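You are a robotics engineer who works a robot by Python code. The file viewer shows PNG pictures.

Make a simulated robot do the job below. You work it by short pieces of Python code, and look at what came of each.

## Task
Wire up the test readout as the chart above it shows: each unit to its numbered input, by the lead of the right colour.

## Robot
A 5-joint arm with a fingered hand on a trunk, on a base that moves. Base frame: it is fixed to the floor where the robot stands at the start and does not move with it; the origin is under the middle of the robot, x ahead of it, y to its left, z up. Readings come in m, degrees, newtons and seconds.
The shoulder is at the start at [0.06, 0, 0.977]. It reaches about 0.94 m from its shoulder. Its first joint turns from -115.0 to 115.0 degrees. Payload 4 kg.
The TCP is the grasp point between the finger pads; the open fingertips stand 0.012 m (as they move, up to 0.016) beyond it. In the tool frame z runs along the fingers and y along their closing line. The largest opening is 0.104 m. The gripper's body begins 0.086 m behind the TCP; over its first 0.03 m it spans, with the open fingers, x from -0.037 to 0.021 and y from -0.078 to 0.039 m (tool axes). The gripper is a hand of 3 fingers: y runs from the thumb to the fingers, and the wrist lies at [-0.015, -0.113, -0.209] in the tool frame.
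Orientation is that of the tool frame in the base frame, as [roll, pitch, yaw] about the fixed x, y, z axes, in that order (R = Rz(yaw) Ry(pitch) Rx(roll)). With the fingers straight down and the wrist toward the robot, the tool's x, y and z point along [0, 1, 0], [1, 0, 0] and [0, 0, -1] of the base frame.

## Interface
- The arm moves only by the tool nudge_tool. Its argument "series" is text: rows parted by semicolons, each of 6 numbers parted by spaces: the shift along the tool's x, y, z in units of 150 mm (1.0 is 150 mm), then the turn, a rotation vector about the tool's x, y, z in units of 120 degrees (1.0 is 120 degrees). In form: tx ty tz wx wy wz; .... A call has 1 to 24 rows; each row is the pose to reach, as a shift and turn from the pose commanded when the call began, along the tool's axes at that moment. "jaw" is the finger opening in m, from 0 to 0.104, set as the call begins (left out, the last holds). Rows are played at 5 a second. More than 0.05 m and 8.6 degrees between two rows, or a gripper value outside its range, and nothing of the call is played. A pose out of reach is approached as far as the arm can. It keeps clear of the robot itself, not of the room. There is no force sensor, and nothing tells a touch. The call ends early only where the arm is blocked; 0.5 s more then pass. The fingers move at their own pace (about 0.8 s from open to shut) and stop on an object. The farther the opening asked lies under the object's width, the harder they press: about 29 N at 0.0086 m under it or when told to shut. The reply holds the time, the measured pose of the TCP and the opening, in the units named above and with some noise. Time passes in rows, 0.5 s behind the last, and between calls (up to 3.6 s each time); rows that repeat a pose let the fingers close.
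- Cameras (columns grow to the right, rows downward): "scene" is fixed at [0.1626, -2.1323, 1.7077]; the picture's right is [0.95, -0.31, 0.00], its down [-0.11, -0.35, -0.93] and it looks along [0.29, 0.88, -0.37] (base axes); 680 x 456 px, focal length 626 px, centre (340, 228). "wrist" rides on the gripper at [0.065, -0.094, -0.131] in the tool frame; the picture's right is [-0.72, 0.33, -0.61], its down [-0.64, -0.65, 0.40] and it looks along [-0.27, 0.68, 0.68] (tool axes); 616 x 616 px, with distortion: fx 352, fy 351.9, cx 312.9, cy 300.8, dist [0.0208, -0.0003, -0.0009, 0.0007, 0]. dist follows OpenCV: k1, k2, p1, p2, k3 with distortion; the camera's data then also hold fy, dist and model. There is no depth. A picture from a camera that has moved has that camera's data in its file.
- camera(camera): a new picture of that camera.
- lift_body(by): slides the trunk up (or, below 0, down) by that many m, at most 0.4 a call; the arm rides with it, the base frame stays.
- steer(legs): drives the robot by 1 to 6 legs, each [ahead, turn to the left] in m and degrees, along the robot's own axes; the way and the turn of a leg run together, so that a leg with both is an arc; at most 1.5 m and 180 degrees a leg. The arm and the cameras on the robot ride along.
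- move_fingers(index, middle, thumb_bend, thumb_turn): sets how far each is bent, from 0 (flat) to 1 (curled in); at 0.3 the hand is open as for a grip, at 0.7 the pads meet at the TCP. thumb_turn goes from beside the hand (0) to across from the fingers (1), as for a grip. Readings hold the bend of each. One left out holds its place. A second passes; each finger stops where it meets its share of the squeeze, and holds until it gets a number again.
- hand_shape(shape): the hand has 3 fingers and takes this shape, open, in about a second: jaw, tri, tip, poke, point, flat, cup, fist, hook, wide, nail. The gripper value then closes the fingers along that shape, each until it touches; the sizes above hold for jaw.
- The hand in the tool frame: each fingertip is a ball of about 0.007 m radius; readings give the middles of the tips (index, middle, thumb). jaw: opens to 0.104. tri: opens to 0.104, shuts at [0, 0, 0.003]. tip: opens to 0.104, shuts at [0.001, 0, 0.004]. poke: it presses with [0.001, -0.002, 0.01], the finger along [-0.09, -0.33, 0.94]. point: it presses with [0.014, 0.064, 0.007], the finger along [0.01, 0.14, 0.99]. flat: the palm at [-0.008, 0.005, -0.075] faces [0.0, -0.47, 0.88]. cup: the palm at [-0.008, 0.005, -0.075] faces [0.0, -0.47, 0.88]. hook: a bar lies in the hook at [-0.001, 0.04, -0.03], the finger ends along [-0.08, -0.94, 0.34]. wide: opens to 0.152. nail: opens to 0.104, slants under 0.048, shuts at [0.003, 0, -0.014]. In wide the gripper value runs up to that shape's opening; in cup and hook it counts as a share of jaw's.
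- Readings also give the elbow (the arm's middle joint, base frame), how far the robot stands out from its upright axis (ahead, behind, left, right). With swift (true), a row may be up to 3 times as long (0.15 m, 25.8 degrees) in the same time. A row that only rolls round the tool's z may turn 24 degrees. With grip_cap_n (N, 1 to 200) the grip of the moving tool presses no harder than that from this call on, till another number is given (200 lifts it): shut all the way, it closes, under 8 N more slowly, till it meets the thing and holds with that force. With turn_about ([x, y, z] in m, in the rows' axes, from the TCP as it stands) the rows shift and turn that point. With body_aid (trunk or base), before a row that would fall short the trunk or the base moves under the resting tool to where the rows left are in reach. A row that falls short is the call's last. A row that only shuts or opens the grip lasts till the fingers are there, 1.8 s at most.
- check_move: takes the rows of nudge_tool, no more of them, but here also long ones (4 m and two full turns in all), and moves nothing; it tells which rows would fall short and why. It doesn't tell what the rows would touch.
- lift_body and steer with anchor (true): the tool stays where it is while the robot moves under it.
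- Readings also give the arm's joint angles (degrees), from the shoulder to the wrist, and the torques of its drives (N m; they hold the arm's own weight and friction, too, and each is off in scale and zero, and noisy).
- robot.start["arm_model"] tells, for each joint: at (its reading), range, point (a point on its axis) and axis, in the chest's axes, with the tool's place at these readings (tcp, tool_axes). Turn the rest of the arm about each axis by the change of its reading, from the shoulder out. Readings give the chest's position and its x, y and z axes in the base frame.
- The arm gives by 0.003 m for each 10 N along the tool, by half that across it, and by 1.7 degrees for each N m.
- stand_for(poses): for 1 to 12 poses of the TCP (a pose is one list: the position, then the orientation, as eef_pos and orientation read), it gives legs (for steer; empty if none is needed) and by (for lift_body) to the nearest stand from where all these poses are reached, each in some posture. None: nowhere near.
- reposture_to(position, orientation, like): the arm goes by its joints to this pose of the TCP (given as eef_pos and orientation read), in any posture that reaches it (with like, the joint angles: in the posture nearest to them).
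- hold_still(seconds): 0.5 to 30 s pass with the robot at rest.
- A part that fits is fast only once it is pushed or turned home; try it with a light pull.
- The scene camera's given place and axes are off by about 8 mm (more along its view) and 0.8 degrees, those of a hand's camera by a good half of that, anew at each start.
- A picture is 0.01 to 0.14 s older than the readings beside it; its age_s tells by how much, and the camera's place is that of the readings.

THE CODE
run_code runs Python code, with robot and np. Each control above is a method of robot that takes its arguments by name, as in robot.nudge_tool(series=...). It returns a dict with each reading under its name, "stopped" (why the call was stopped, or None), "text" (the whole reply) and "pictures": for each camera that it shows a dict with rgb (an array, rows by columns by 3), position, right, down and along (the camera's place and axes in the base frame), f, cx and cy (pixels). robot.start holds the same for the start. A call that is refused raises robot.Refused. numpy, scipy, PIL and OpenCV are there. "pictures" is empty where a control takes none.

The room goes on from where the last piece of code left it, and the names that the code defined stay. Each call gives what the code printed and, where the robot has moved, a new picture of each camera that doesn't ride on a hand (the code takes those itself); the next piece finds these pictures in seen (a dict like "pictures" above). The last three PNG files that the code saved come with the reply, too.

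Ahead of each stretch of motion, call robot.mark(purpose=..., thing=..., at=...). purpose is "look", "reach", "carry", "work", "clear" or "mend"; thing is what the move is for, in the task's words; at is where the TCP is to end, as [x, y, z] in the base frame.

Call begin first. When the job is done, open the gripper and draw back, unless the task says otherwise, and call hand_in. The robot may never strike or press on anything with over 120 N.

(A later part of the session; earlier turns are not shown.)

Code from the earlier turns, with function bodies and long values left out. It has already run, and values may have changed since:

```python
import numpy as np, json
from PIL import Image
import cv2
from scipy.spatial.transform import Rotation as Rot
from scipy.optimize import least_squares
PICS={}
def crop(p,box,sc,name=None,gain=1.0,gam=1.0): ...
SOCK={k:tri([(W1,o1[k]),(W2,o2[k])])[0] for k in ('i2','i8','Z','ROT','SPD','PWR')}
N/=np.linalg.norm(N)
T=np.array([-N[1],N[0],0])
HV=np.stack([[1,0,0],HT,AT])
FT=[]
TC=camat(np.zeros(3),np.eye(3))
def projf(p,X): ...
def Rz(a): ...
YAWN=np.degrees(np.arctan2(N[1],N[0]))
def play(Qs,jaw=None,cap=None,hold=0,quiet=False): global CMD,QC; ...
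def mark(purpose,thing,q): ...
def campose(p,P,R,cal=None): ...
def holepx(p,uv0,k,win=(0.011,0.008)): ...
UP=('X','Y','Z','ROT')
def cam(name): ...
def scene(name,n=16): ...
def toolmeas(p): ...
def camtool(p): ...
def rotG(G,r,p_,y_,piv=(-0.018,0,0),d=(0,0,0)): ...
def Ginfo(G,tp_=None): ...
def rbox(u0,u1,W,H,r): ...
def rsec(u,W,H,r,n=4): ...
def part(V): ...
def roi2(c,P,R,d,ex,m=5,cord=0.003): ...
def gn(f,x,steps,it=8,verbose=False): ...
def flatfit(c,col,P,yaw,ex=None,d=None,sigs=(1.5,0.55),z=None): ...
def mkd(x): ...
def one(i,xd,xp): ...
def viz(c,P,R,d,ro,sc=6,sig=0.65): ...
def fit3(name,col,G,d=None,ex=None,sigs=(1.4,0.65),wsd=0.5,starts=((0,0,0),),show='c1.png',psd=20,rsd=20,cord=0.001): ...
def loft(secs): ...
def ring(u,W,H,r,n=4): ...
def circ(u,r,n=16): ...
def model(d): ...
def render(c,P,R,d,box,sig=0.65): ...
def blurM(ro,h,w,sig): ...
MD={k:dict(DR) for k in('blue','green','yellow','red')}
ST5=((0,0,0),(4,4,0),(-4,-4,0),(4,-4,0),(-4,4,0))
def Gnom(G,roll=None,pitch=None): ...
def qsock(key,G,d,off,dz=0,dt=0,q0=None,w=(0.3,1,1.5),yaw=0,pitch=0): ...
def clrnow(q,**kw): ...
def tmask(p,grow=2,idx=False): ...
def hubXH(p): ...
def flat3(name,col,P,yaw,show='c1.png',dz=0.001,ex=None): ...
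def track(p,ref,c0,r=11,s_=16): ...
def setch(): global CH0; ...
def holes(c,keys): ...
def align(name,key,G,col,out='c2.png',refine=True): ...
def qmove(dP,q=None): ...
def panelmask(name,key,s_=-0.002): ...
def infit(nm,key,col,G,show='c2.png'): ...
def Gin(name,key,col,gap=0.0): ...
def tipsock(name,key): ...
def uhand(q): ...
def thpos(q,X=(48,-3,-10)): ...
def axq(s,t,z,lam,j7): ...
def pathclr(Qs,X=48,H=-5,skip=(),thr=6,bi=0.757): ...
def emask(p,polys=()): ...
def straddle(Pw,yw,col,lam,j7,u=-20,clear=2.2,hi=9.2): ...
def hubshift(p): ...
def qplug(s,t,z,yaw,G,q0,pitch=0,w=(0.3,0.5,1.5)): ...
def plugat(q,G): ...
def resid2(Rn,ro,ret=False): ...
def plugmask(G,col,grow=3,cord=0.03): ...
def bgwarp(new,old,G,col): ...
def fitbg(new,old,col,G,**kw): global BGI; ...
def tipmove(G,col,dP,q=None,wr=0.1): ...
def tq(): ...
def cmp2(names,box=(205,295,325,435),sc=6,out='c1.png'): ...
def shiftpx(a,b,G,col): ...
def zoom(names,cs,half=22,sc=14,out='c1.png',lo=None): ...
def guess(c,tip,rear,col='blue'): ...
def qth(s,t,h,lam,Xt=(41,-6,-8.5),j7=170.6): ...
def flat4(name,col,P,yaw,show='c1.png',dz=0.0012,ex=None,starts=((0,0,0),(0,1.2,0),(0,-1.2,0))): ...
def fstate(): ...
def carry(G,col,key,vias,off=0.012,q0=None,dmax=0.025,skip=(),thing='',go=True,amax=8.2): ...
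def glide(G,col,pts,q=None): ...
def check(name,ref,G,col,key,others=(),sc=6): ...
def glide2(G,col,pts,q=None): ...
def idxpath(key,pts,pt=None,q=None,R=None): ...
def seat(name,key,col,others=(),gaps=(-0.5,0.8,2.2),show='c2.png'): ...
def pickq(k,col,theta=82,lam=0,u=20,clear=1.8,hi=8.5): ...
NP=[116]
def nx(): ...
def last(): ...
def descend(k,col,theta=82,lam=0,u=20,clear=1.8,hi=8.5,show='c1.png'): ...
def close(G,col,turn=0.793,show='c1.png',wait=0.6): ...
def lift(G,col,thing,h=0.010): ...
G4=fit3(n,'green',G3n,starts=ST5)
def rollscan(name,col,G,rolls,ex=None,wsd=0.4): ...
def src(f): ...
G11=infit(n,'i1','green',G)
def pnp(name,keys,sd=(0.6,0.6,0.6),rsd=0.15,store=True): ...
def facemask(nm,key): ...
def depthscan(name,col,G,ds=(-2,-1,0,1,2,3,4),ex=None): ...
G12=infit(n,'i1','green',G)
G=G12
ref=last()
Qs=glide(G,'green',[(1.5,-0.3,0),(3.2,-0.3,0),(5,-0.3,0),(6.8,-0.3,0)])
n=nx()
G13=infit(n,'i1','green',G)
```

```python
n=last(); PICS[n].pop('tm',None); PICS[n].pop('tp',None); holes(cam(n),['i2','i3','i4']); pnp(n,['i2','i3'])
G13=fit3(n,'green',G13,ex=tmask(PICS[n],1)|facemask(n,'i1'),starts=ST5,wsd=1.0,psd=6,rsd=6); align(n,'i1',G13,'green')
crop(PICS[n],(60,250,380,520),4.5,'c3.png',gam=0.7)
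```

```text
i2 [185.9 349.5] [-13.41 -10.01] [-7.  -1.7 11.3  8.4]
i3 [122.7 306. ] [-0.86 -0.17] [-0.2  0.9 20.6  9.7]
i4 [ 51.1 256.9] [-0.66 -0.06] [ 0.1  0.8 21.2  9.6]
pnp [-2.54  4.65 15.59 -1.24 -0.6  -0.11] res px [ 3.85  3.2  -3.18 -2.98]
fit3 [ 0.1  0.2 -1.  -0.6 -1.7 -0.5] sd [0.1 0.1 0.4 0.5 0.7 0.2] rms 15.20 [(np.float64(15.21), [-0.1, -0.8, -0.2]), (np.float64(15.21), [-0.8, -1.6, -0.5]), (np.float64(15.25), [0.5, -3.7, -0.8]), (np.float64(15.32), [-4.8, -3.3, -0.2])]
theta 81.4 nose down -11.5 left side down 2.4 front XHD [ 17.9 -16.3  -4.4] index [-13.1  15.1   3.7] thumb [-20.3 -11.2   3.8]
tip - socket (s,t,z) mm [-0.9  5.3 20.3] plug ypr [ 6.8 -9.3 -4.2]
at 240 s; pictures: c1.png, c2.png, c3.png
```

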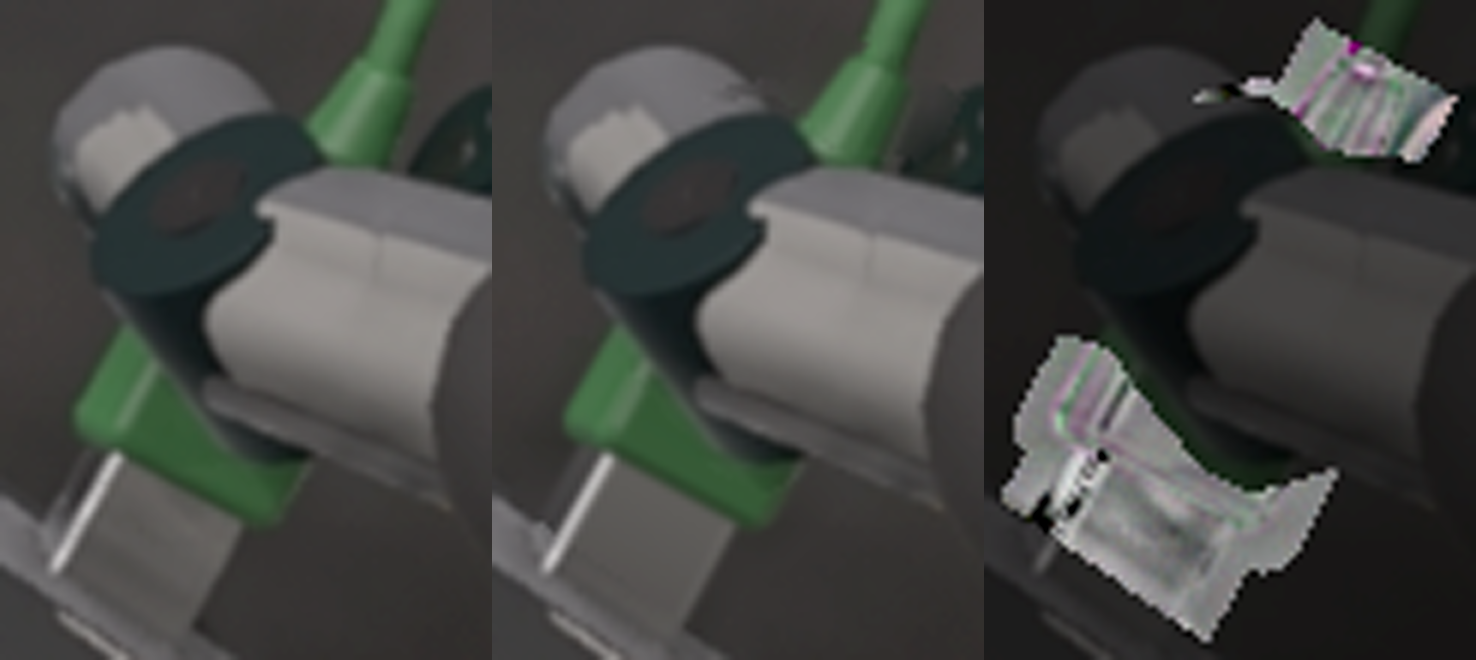

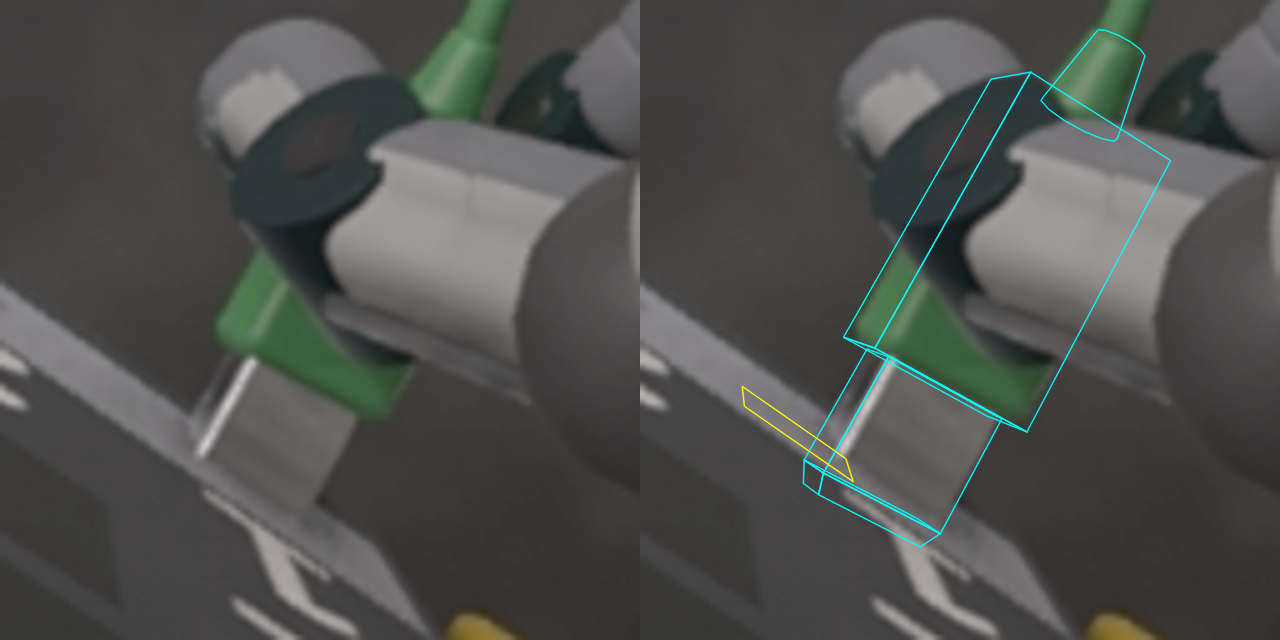

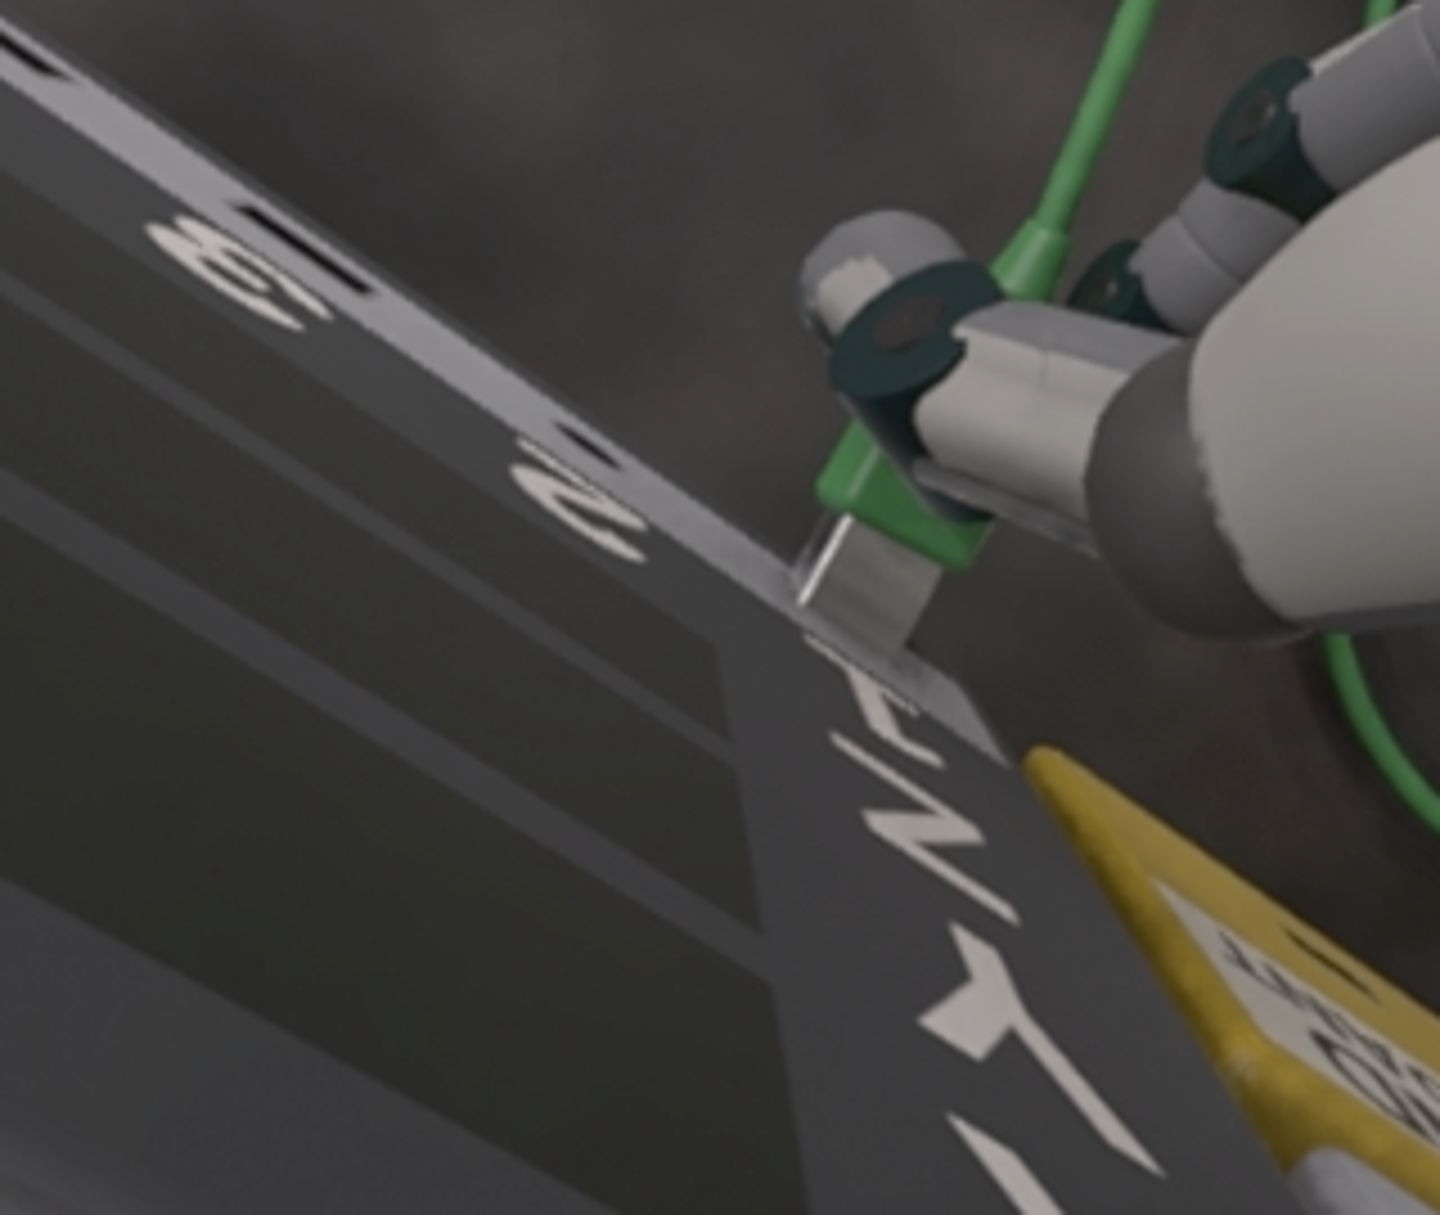

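```python
def fixpose(name,off=(0.6,-0.45,-0.3)):
    p=PICS[name]; p.pop('tm',None); p.pop('tp',None); Pt,Rt=toolmeas(p); p['tm']=p['tp']=(Pt+(off[0]*N+off[1]*T+[0,0,off[2]])/1000,Rt)
def insock(name,key,col,x0=(3,0,0,0,0,0),sd=(9,0.5,0.5,6,6,15),show='c1.png',starts=((0,0),(0,4),(0,-4),(4,0),(-4,0))):
    "plug whose axis runs through the socket's mouth: depth, t, z (mm), roll, pitch, yaw"
    c=cam(name); d=MD[col]; ex=tmask(PICS[name],1)|facemask(name,key); S=SOCK[key]; x0=np.array(x0,float); res=[]
    def po(x):
        R=Rz(YAWN)@Rot.from_euler('ZYX',[x[5],x[4],x[3]],degrees=True).as_matrix(); return S+(x[1]*T+[0,0,x[2]])/1000+R[:,0]*(x[0]/1000-d['Ln']),R
    pri=lambda x:(x-[x0[0],0,0,0,0,0])/np.array(sd)*40; st=[.2,.2,.4,.8,.8,.5]
    ro=roi2(c,*po(x0),d,ex,m=8,cord=0.001); x,_,_=gn(lambda x:np.r_[resid2(render(c,*po(x),d,ro['box'],1.4),ro),pri(x)*[1,1,5,5,5,1]],x0,st,it=8)
    ro=roi2(c,*po(x),d,ex,m=5,cord=0.001)
    for s_ in starts:
        x1=x.copy(); x1[3:5]+=s_; x1,cost,_=gn(lambda x:np.r_[resid2(render(c,*po(x),d,ro['box'],0.65),ro),pri(x)*[1,1,2,1,1,1]],x1,st,it=10); res.append((cost,x1))
    res.sort(key=lambda a:a[0]); cost,x=res[0]; print('insock depth,t,z,roll,pitch,yaw',x.round(1),'rms %.2f'%np.sqrt(cost/ro['I'].size),[(round(c_-cost),x_.round(1).tolist()) for c_,x_ in res[1:3]])
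    Pt,Rt=toolmeas(PICS[name]); P,R=po(x); Gn=(Rt.T@(P-Pt),Rt.T@R); Ginfo(Gn,np.array(PICS[name]['st']['fingertips']))
    if show: Image.fromarray(viz(c,P,R,d,ro,sc=6)).save(show)
    return Gn,x
fixpose(n); G13,x=insock(n,'i1','green',x0=(2.5,0,0,0,0,7)); align(n,'i1',G13,'green')
for pts in ([(0,0,0,0)],[(0,0,0,-7)],[(5,0,0,-7)],[(0,3.5,0,0)],[(5,3.5,0,0)]): print(pts,pathclr(glide2(G13,'green',pts),32,0,thr=25))
```

```text
insock depth,t,z,roll,pitch,yaw [ 2.6  0.5  0.2 -3.5 -7.5  6.9] rms 15.29 [(1368, [2.6, 0.5, 0.2, -3.8, -7.5, 6.9]), (1961, [2.5, 0.5, 0.1, -3.1, -6.4, 7.2])]
theta 81.2 nose down -10.0 left side down 3.0 front XHD [ 17.2 -16.6  -1.4] index [-12.9  14.3   6.5] thumb [-20.3 -11.9   6.1]
tip - socket (s,t,z) mm [2.5 0.8 0.5] plug ypr [ 6.9 -7.5 -3.5]
[(0, 0, 0, 0)] [(10.9, 'th3', 'units', 0), (16.1, 'th2', 'units', 0), (17.3, 'idx1', 'units', 0), (18.2, 'th1', 'units', 0), (21.3, 'flange', 'units', 0)]
[(0, 0, 0, -7)] [(10.4, 'th3', 'units', 0), (15.6, 'th2', 'units', 0), (15.8, 'idx1', 'units', 0), (16.9, 'flange', 'units', 0), (19.9, 'th1', 'units', 0)]
[(5, 0, 0, -7)] [(5.4, 'th3', 'units', 0), (10.6, 'th2', 'units', 0), (10.8, 'idx1', 'units', 0), (12.1, 'flange', 'units', 0), (14.9, 'th1', 'units', 0), (20.9, 'mid2', 'units', 0)]
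[(0, 3.5, 0, 0)] [(10.9, 'th3', 'units', 0), (16.1, 'th2', 'units', 0), (17.3, 'idx1', 'units', 0), (18.2, 'th1', 'units', 0), (21.3, 'flange', 'units', 0)]
[(5, 3.5, 0, 0)] [(5.9, 'th3', 'units', 0), (11.1, 'th2', 'units', 0), (12.3, 'idx1', 'units', 0), (13.2, 'th1', 'units', 0), (16.4, 'flange', 'units', 0), (24.8, 'mid2', 'units', 0)]
at 240 s; pictures: c1.png, c2.png
```

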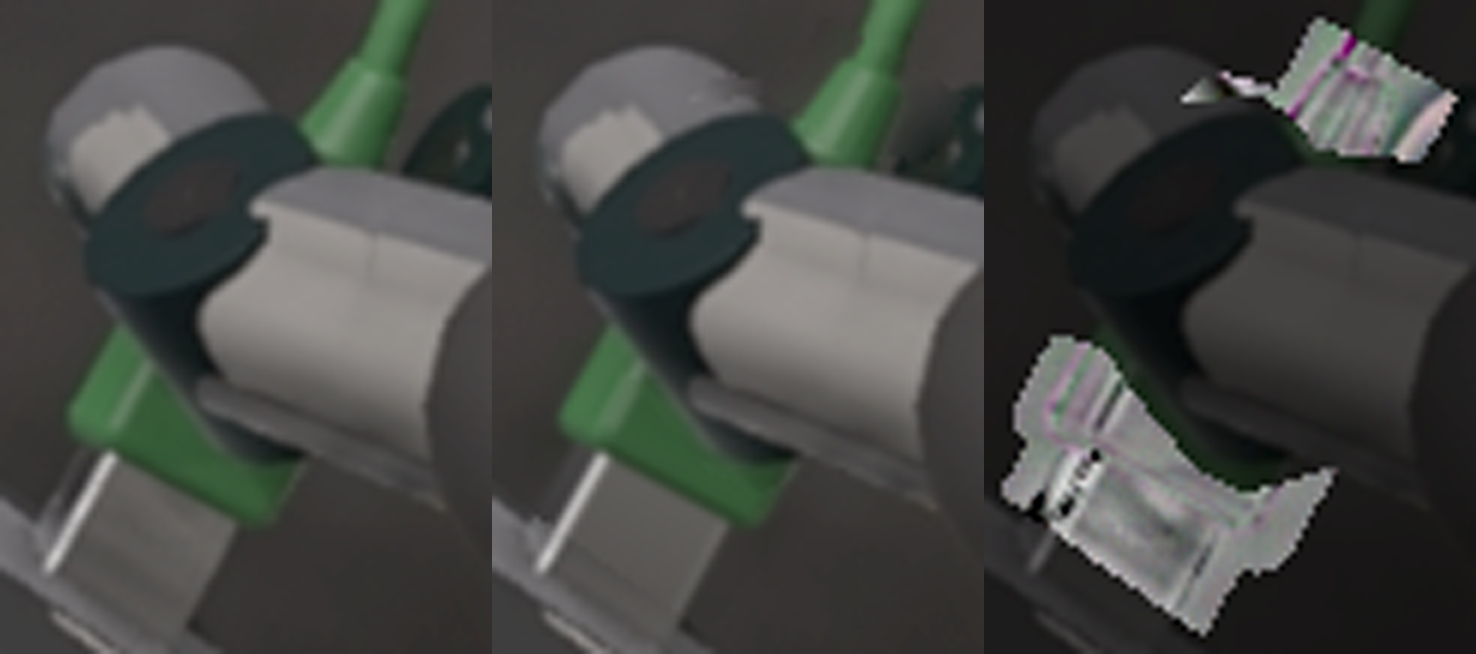

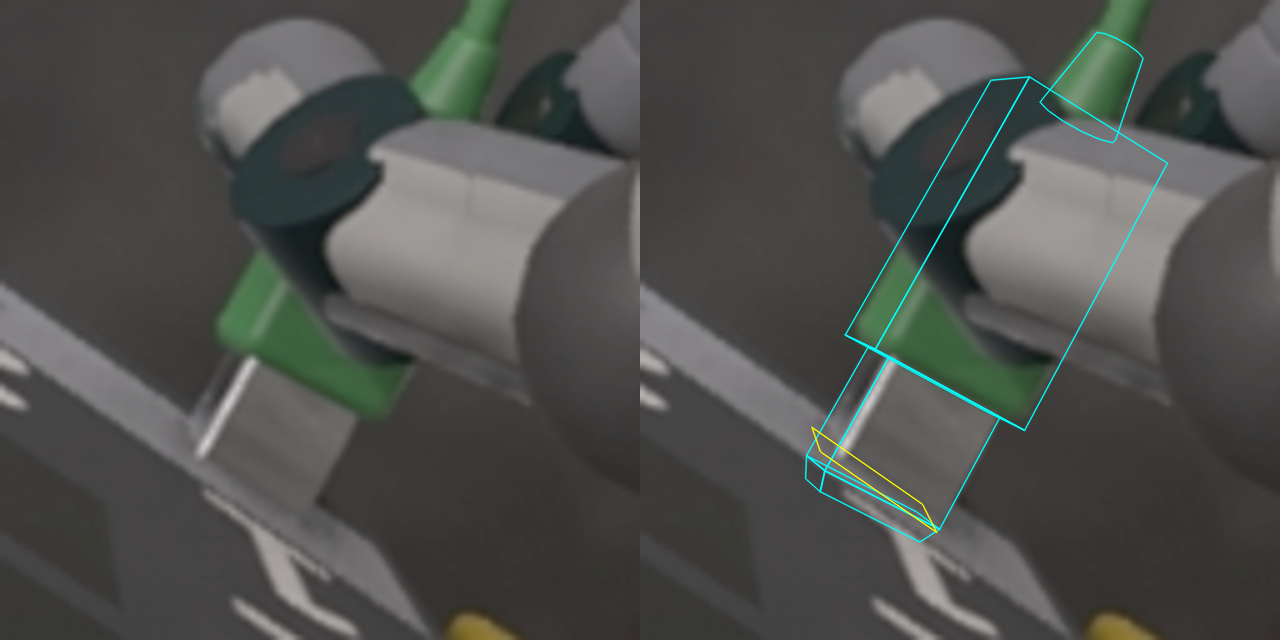

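```python
G=G13; ref=last(); Qs=glide2(G,'green',[(0,0,1.0,-2.5),(0.2,0,2.0,-5),(0.8,0,2.6,-7),(2.0,0,2.8,-7.5)]); print(Qs[-1].round(1))
play(Qs); n=nx(); check(n,ref,G,'green','i1',[]); fixpose(n); G14,x=insock(n,'i1','green',x0=(3,0,0,-3,-2,0),show='c2.png')
```

```text
[ -17.5   58.7   58.7   65.7 -153.1]
t 241.2 rows 4 stopped None | err mm [-1.  -1.4  1.1] deg [ 0.   -0.11 -0.24] | q [ -17.4   58.2   59.4   65.4 -152.9] gap 0.0123
settled after 3
tq [  0.34 -25.48  -8.14  -0.91  -0.28] hub [30.8 -1.3] slip [[-0.8, 1.1], [-0.9, 0.3]] ([0.72, 1.0, 0.78, 0.81], [[5.5, 2.5, 3.3], [33.1, 3.3, -3.9]])
tip-socket without slip [3.6 0.4 3.7]
insock depth,t,z,roll,pitch,yaw [ 3.4  0.7  0.  -3.8 -4.1 -1.1] rms 15.70 [(128, [3.4, 0.7, 0.1, -4.2, -4.0, -1.1]), (630, [3.5, 0.7, 0.1, -3.7, -4.7, -1.1])]
theta 81.5 nose down -6.9 left side down 2.8 front XHD [ 16.6 -15.7   1.1] index [-16.6  13.6   0.5] thumb [-20.5 -13.9   6.8]
at 241 s; pictures: scene, c1.png, c2.png
```

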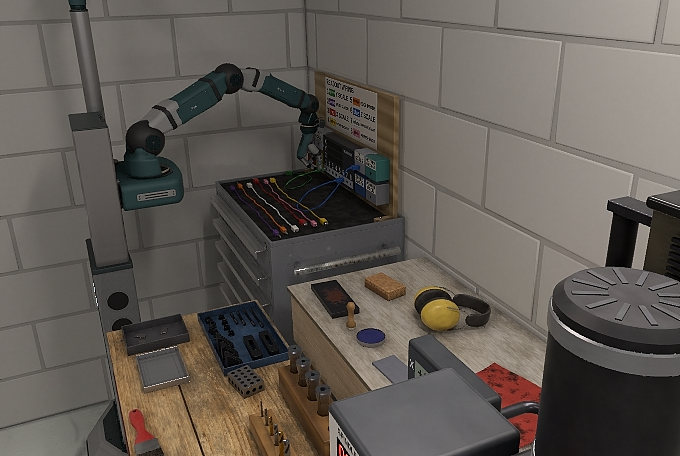

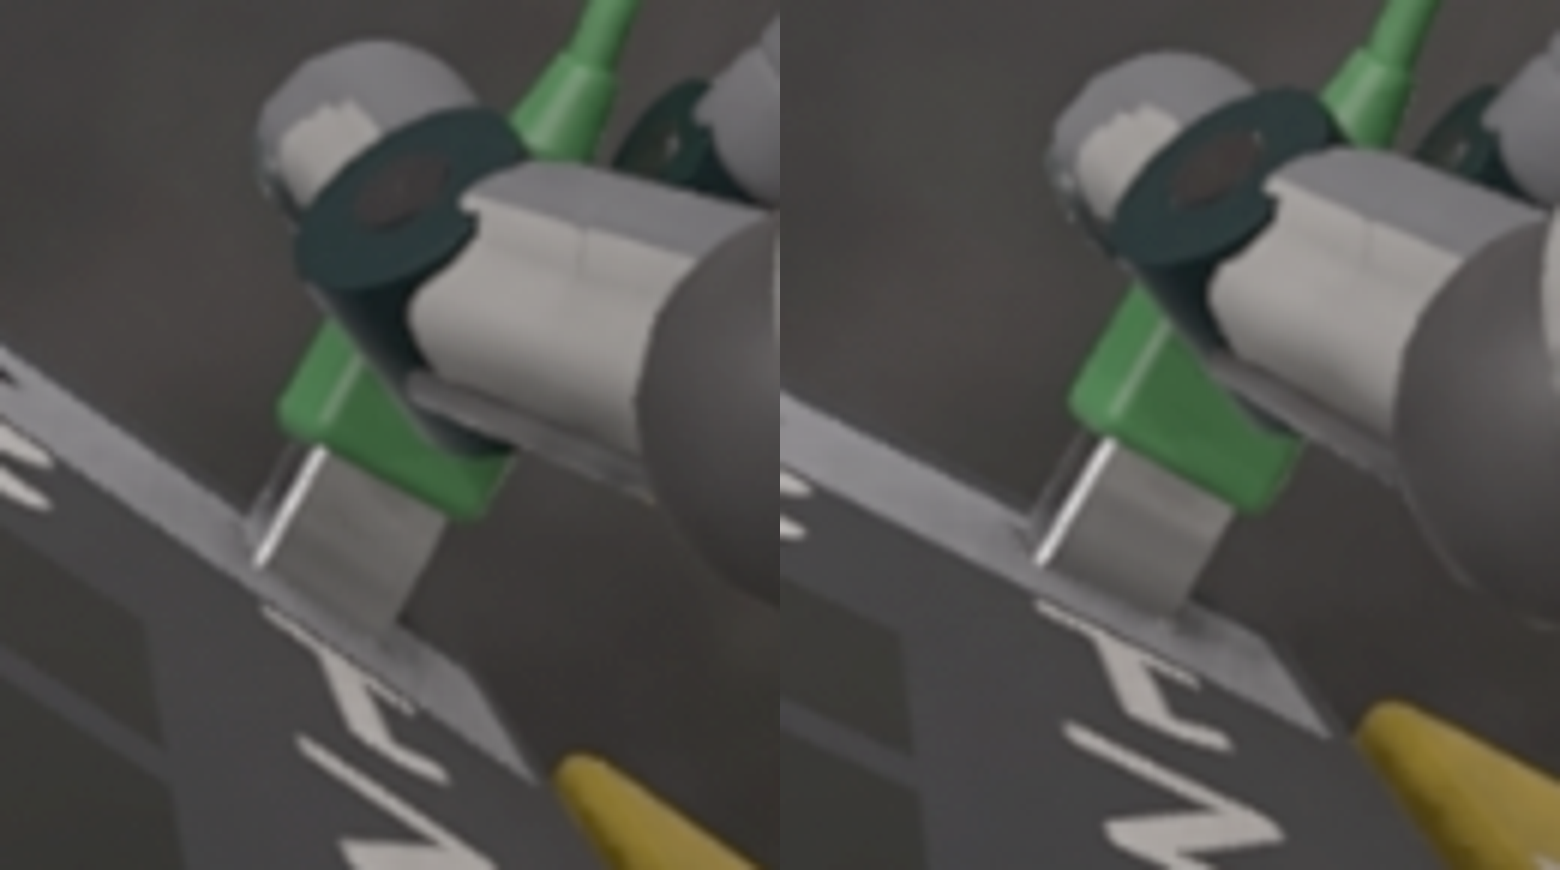

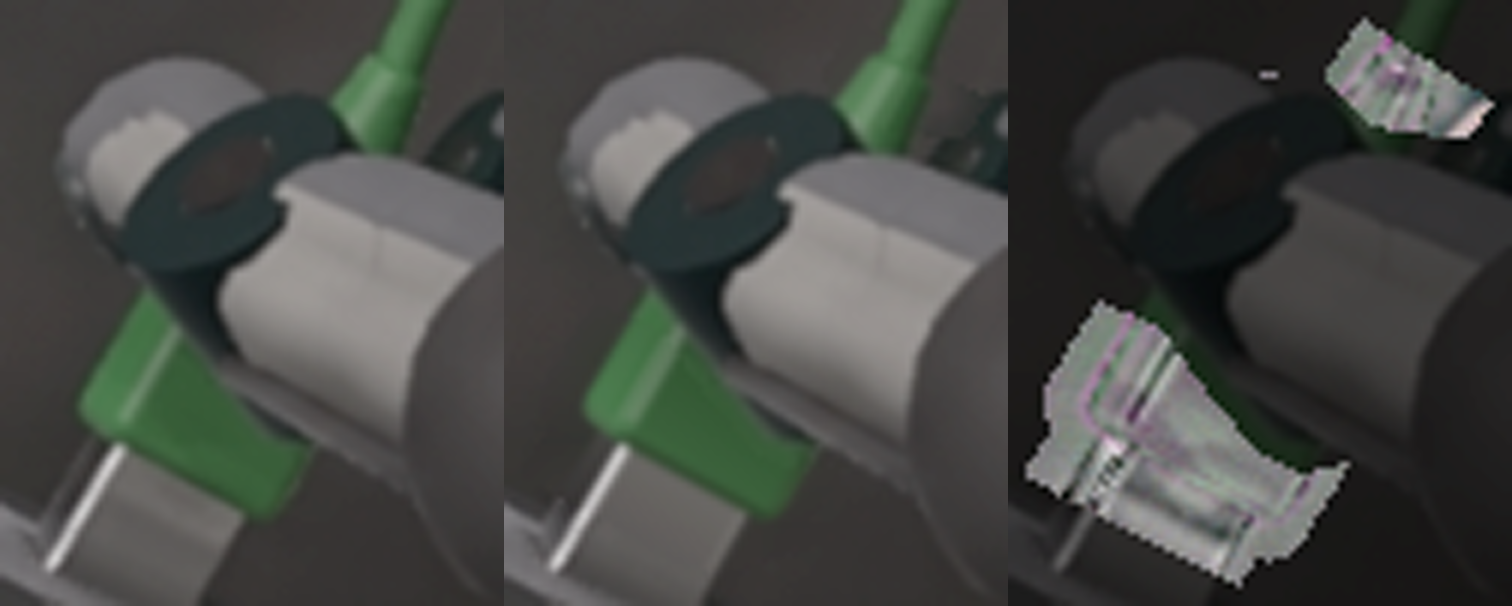

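```python
G=G14; ref=last(); Qs=glide(G,'green',[(1.2,0,0.3),(2.6,0,0.6),(4.0,0,0.8)]); print(pathclr(Qs,32,3,thr=15))
play(Qs); n=nx(); check(n,ref,G,'green','i1',[]); fixpose(n); G15,x=insock(n,'i1','green',x0=(5,0,0,-3,-2,0),show='c2.png')
```

```text
[(5.0, 'th3', 'units', 2), (9.6, 'idx1', 'units', 2), (10.2, 'th2', 'units', 2), (11.7, 'flange', 'units', 2)]
t 242.0 rows 3 stopped None | err mm [-3.1 -1.2  0.7] deg [-0.02 -0.06 -0.29] | q [ -17.4   58.9   58.    66.2 -152.9] gap 0.0129
settled after 2
tq [  1.08 -25.1  -10.01  -1.71  -0.45] hub [30.7 -0.2] slip [[-2.1, -0.3], [-2.6, -0.4]] ([0.71, 1.0, 0.78, 0.81], [[6.8, 3.4, 5.2], [33.3, 4.8, -4.2]])
tip-socket without slip [4.9 1.3 0.9]
insock depth,t,z,roll,pitch,yaw [ 3.2  0.6  0.  -3.2 -5.2 -1.6] rms 15.81 [(856, [3.1, 0.5, 0.1, -4.0, -4.5, -1.6]), (3069, [3.1, 0.5, 0.0, -3.9, -4.6, -1.7])]
theta 82.0 nose down -8.1 left side down 2.2 front XHD [ 17.2 -13.5   1.8] index [-15.6  12.6  -0.7] thumb [-19.3 -13.8   8.2]
at 242 s; pictures: scene, c1.png, c2.png
```

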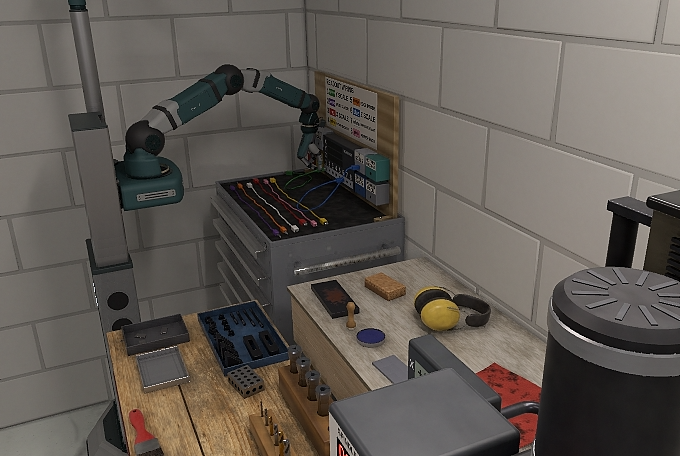

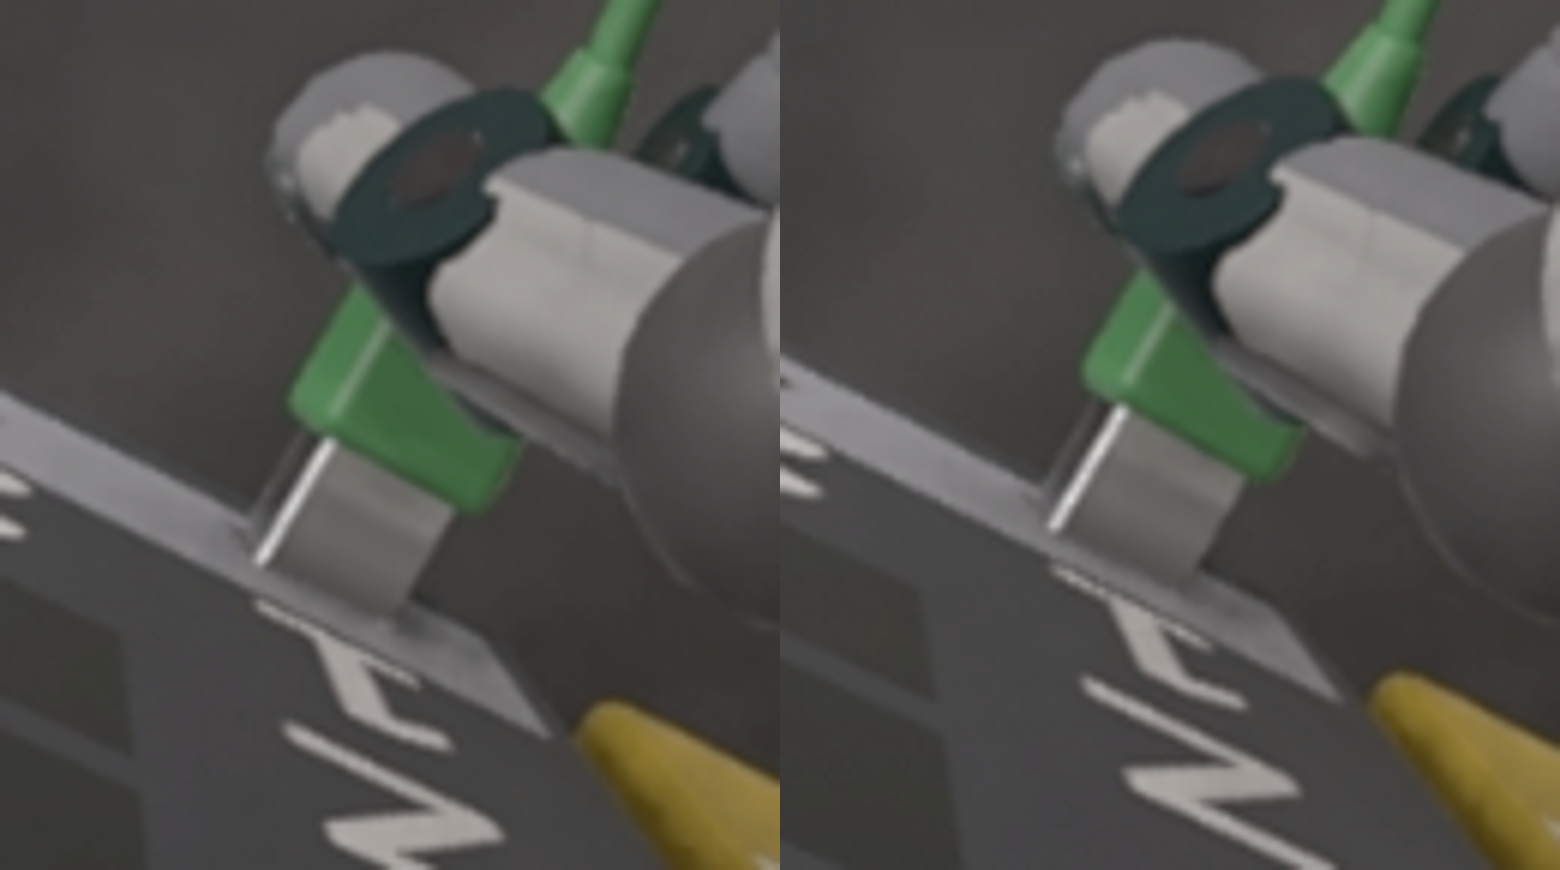

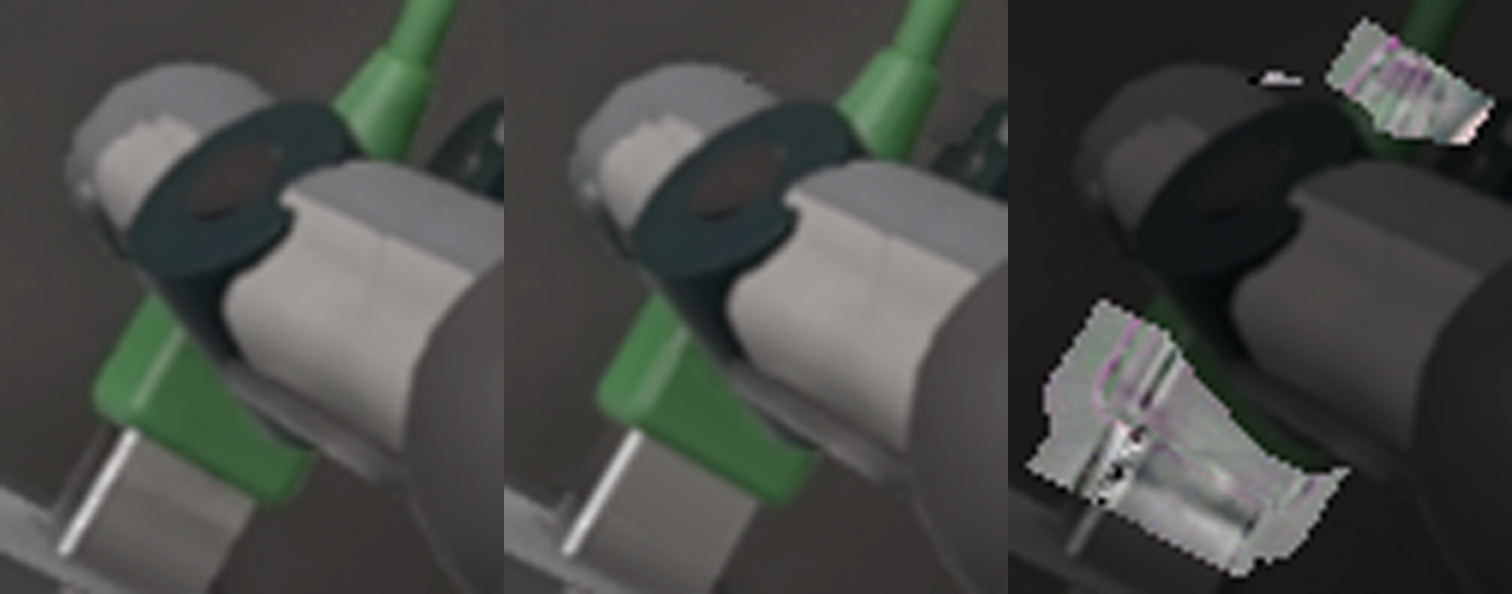

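```python
G=G15; ref=last(); Qs=glide2(G,'green',[(0.8,-0.2,0.3,2.0),(1.6,-0.3,0.5,0.0),(2.5,-0.3,0.6,1.5)])
play(Qs); n=nx(); check(n,ref,G,'green','i1',[]); fixpose(n); G16,x=insock(n,'i1','green',x0=(4,0,0,-3,-3,0),show='c2.png')
```

```text
t 243.0 rows 3 stopped None | err mm [-1.3 -1.3  0.4] deg [-0.02  0.12 -0.14] | q [ -17.1   59.4   56.9   66.9 -154.8] gap 0.0084
settled after 4
tq [  0.   -24.98  -8.49  -0.91  -0.45] hub [27.  -2.6] slip [[-0.3, -3.4], [-0.8, 0.2]] ([0.71, 1.0, 0.76, 0.84], [[5.1, 2.5, 5.0], [28.1, 2.8, -3.4]])
tip-socket without slip [7.1 0.  0.9]
insock depth,t,z,roll,pitch,yaw [  3.8  -0.4   0.1  -8.  -18.8   1.9] rms 16.64 [(22765, [3.8, -0.6, 0.1, -10.6, -18.0, 1.9]), (73526, [4.5, 0.3, -0.0, -8.2, -11.2, 4.2])]
theta 80.3 nose down -21.9 left side down 6.6 front XHD [ 17.9 -10.2   4.3] index [-9.9 14.2  5. ] thumb [-10.6  -9.4  11.4]
at 243 s; pictures: scene, c1.png, c2.png
```

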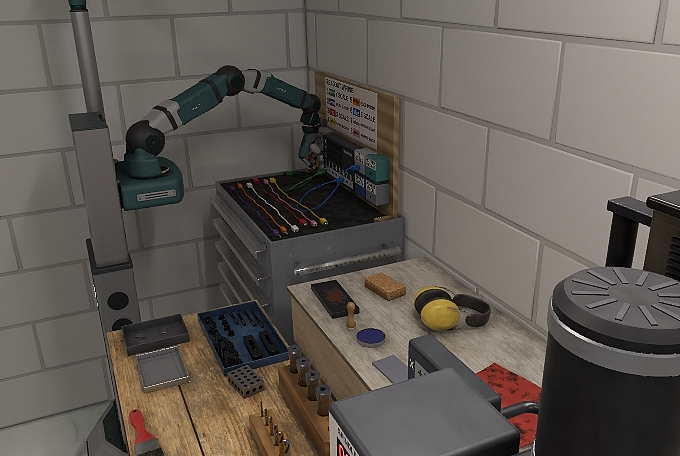

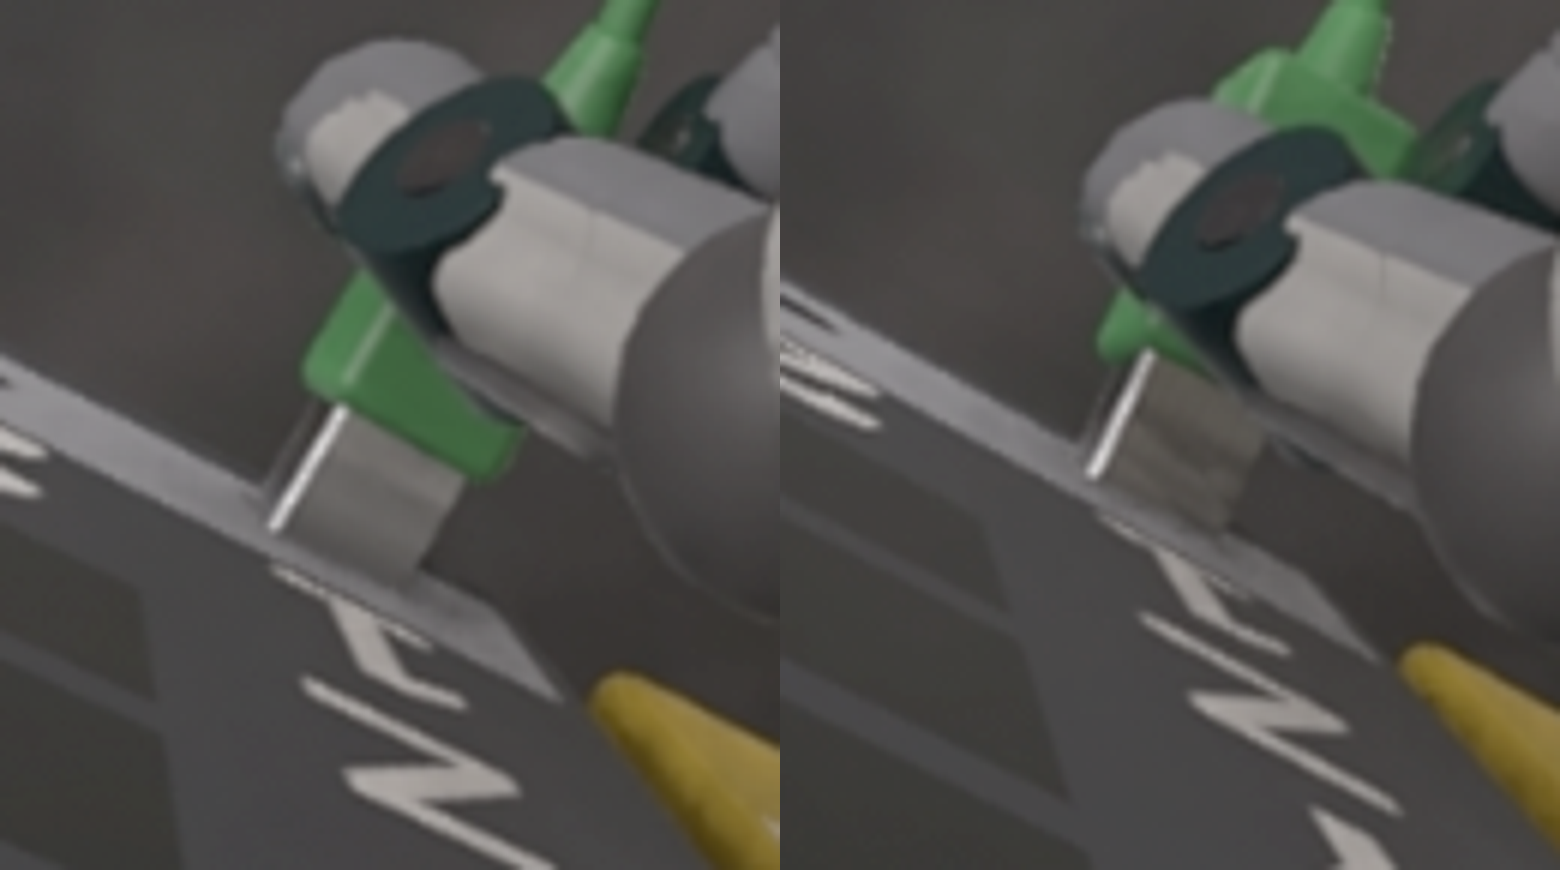

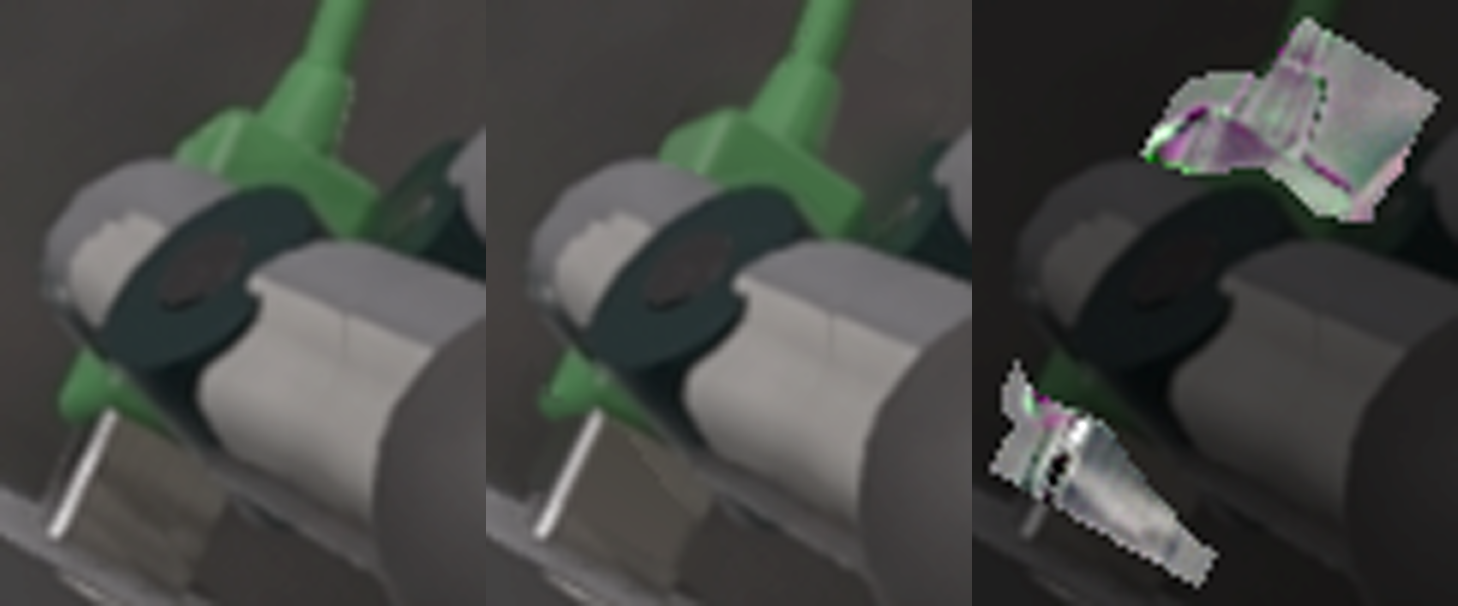

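```python
crop(PICS[last()],(170,250,390,430),6,'c1.png',gam=0.65)
s2=scene('sX2',n=24); crop(s2,(280,140,350,200),16,'c2.png',gam=0.7)
for b,t in FT[-40:]: print(b,(t[[0,2]]@HV.T*1000).round(1).tolist())
```

```text
[0.77, 1.0, 0.56, 0.98] [[5.1, -0.7, -9.2], [6.0, -28.9, -15.8]]
[0.78, 1.0, 0.56, 0.98] [[4.8, -0.0, -13.9], [4.3, -29.2, -15.5]]
[0.75, 1.0, 0.53, 0.98] [[5.0, -1.8, -6.5], [4.3, -32.7, -21.6]]
[0.75, 1.0, 0.7, 0.89] [[6.4, -1.1, -6.1], [21.7, -10.3, -4.5]]
[0.75, 1.0, 0.71, 0.82] [[6.4, -1.1, -6.1], [29.9, -7.7, -5.8]]
[0.76, 1.0, 0.69, 0.79] [[6.2, -1.2, -8.3], [37.0, -9.8, -8.9]]
[0.76, 1.0, 0.42, 0.79] [[6.2, -1.2, -8.3], [37.7, -7.7, -8.7]]
[0.76, 1.0, 0.67, 0.85] [[4.7, -0.3, -7.9], [30.2, -13.7, -10.1]]
[0.76, 1.0, 0.69, 0.84] [[4.7, -0.3, -7.9], [29.3, -13.4, -8.0]]
[0.73, 1.0, 0.7, 0.83] [[7.1, 4.4, 1.9], [30.9, -5.8, -3.5]]
[0.76, 1.0, 0.72, 0.78] [[4.8, -0.9, -7.3], [35.3, -7.9, -5.6]]
[0.75, 1.0, 0.69, 0.78] [[5.0, -0.8, -4.9], [34.5, -8.8, -7.0]]
[0.75, 1.0, 0.68, 0.8] [[5.3, 0.2, -5.0], [33.4, -9.6, -7.7]]
[0.75, 1.0, 0.69, 0.74] [[5.0, -1.6, -5.0], [41.8, -7.4, -9.0]]
[0.75, 1.0, 0.67, 0.81] [[5.0, -1.5, -6.4], [33.6, -8.3, -7.9]]
[0.77, 1.0, 0.69, 0.87] [[4.6, -1.2, -10.9], [28.5, -5.6, -6.2]]
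[0.75, 1.0, 0.69, 0.74] [[5.3, -1.5, -6.8], [40.4, -6.3, -8.0]]
[0.75, 1.0, 0.67, 0.8] [[5.3, -1.3, -4.7], [34.0, -6.1, -6.7]]
[0.75, 1.0, 0.75, 0.88] [[5.4, -1.0, -6.8], [31.1, -0.0, -5.3]]
[0.76, 1.0, 0.75, 0.72] [[4.6, -4.6, -8.6], [44.5, 3.1, -7.4]]
[0.75, 1.0, 0.73, 0.83] [[5.4, -0.8, -5.7], [31.8, 0.5, -5.9]]
[0.75, 1.0, 0.62, 0.82] [[5.4, -0.8, -5.7], [30.3, -12.6, -9.6]]
[0.75, 1.0, 0.72, 0.72] [[4.9, -1.1, -5.7], [42.1, -6.3, -8.5]]
[0.75, 1.0, 0.65, 0.8] [[5.1, -1.8, -4.9], [34.0, -5.7, -7.3]]
[0.74, 1.0, 0.72, 0.79] [[4.3, -0.1, -2.5], [36.7, -0.2, -6.8]]
[0.76, 1.0, 0.74, 0.76] [[4.1, -1.3, -8.0], [41.1, -4.7, -6.4]]
[0.76, 1.0, 0.62, 0.79] [[4.1, -1.3, -8.0], [33.3, -6.4, -6.2]]
[0.76, 1.0, 0.76, 0.75] [[4.5, -2.2, -7.7], [40.5, -4.8, -7.5]]
[0.78, 1.0, 0.67, 0.82] [[4.2, -1.7, -13.9], [32.7, -6.1, -6.6]]
[0.75, 1.0, 0.7, 0.72] [[5.1, -1.3, -5.4], [42.3, -6.4, -8.1]]
[0.76, 1.0, 0.67, 0.81] [[5.4, -1.8, -8.5], [32.9, -8.0, -7.4]]
[0.75, 1.0, 0.72, 0.84] [[4.6, -1.2, -4.7], [32.0, -2.6, -4.2]]
[0.75, 1.0, 0.69, 0.57] [[4.1, -0.2, -4.1], [61.6, -1.8, -16.1]]
[0.75, 1.0, 0.72, 0.81] [[5.2, -1.2, -5.0], [31.0, -7.0, -5.4]]
[0.75, 1.0, 0.68, 0.8] [[4.6, -1.0, -4.4], [35.2, -17.0, -11.7]]
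[0.75, 1.0, 0.78, 0.76] [[5.5, -1.0, -4.9], [40.0, -1.3, -5.5]]
[0.74, 1.0, 0.78, 0.73] [[5.0, 0.0, -1.7], [43.6, 0.9, -6.1]]
[0.74, 1.0, 0.78, 0.73] [[5.0, -0.7, -3.1], [43.6, 0.9, -6.1]]
[0.74, 1.0, 0.65, 0.8] [[6.3, -0.8, -2.5], [33.9, -3.3, -6.0]]
[0.73, 1.0, 0.73, 0.87] [[3.9, 0.9, -0.8], [29.3, 1.4, -4.0]]
at 243 s; pictures: c1.png, c2.png
```

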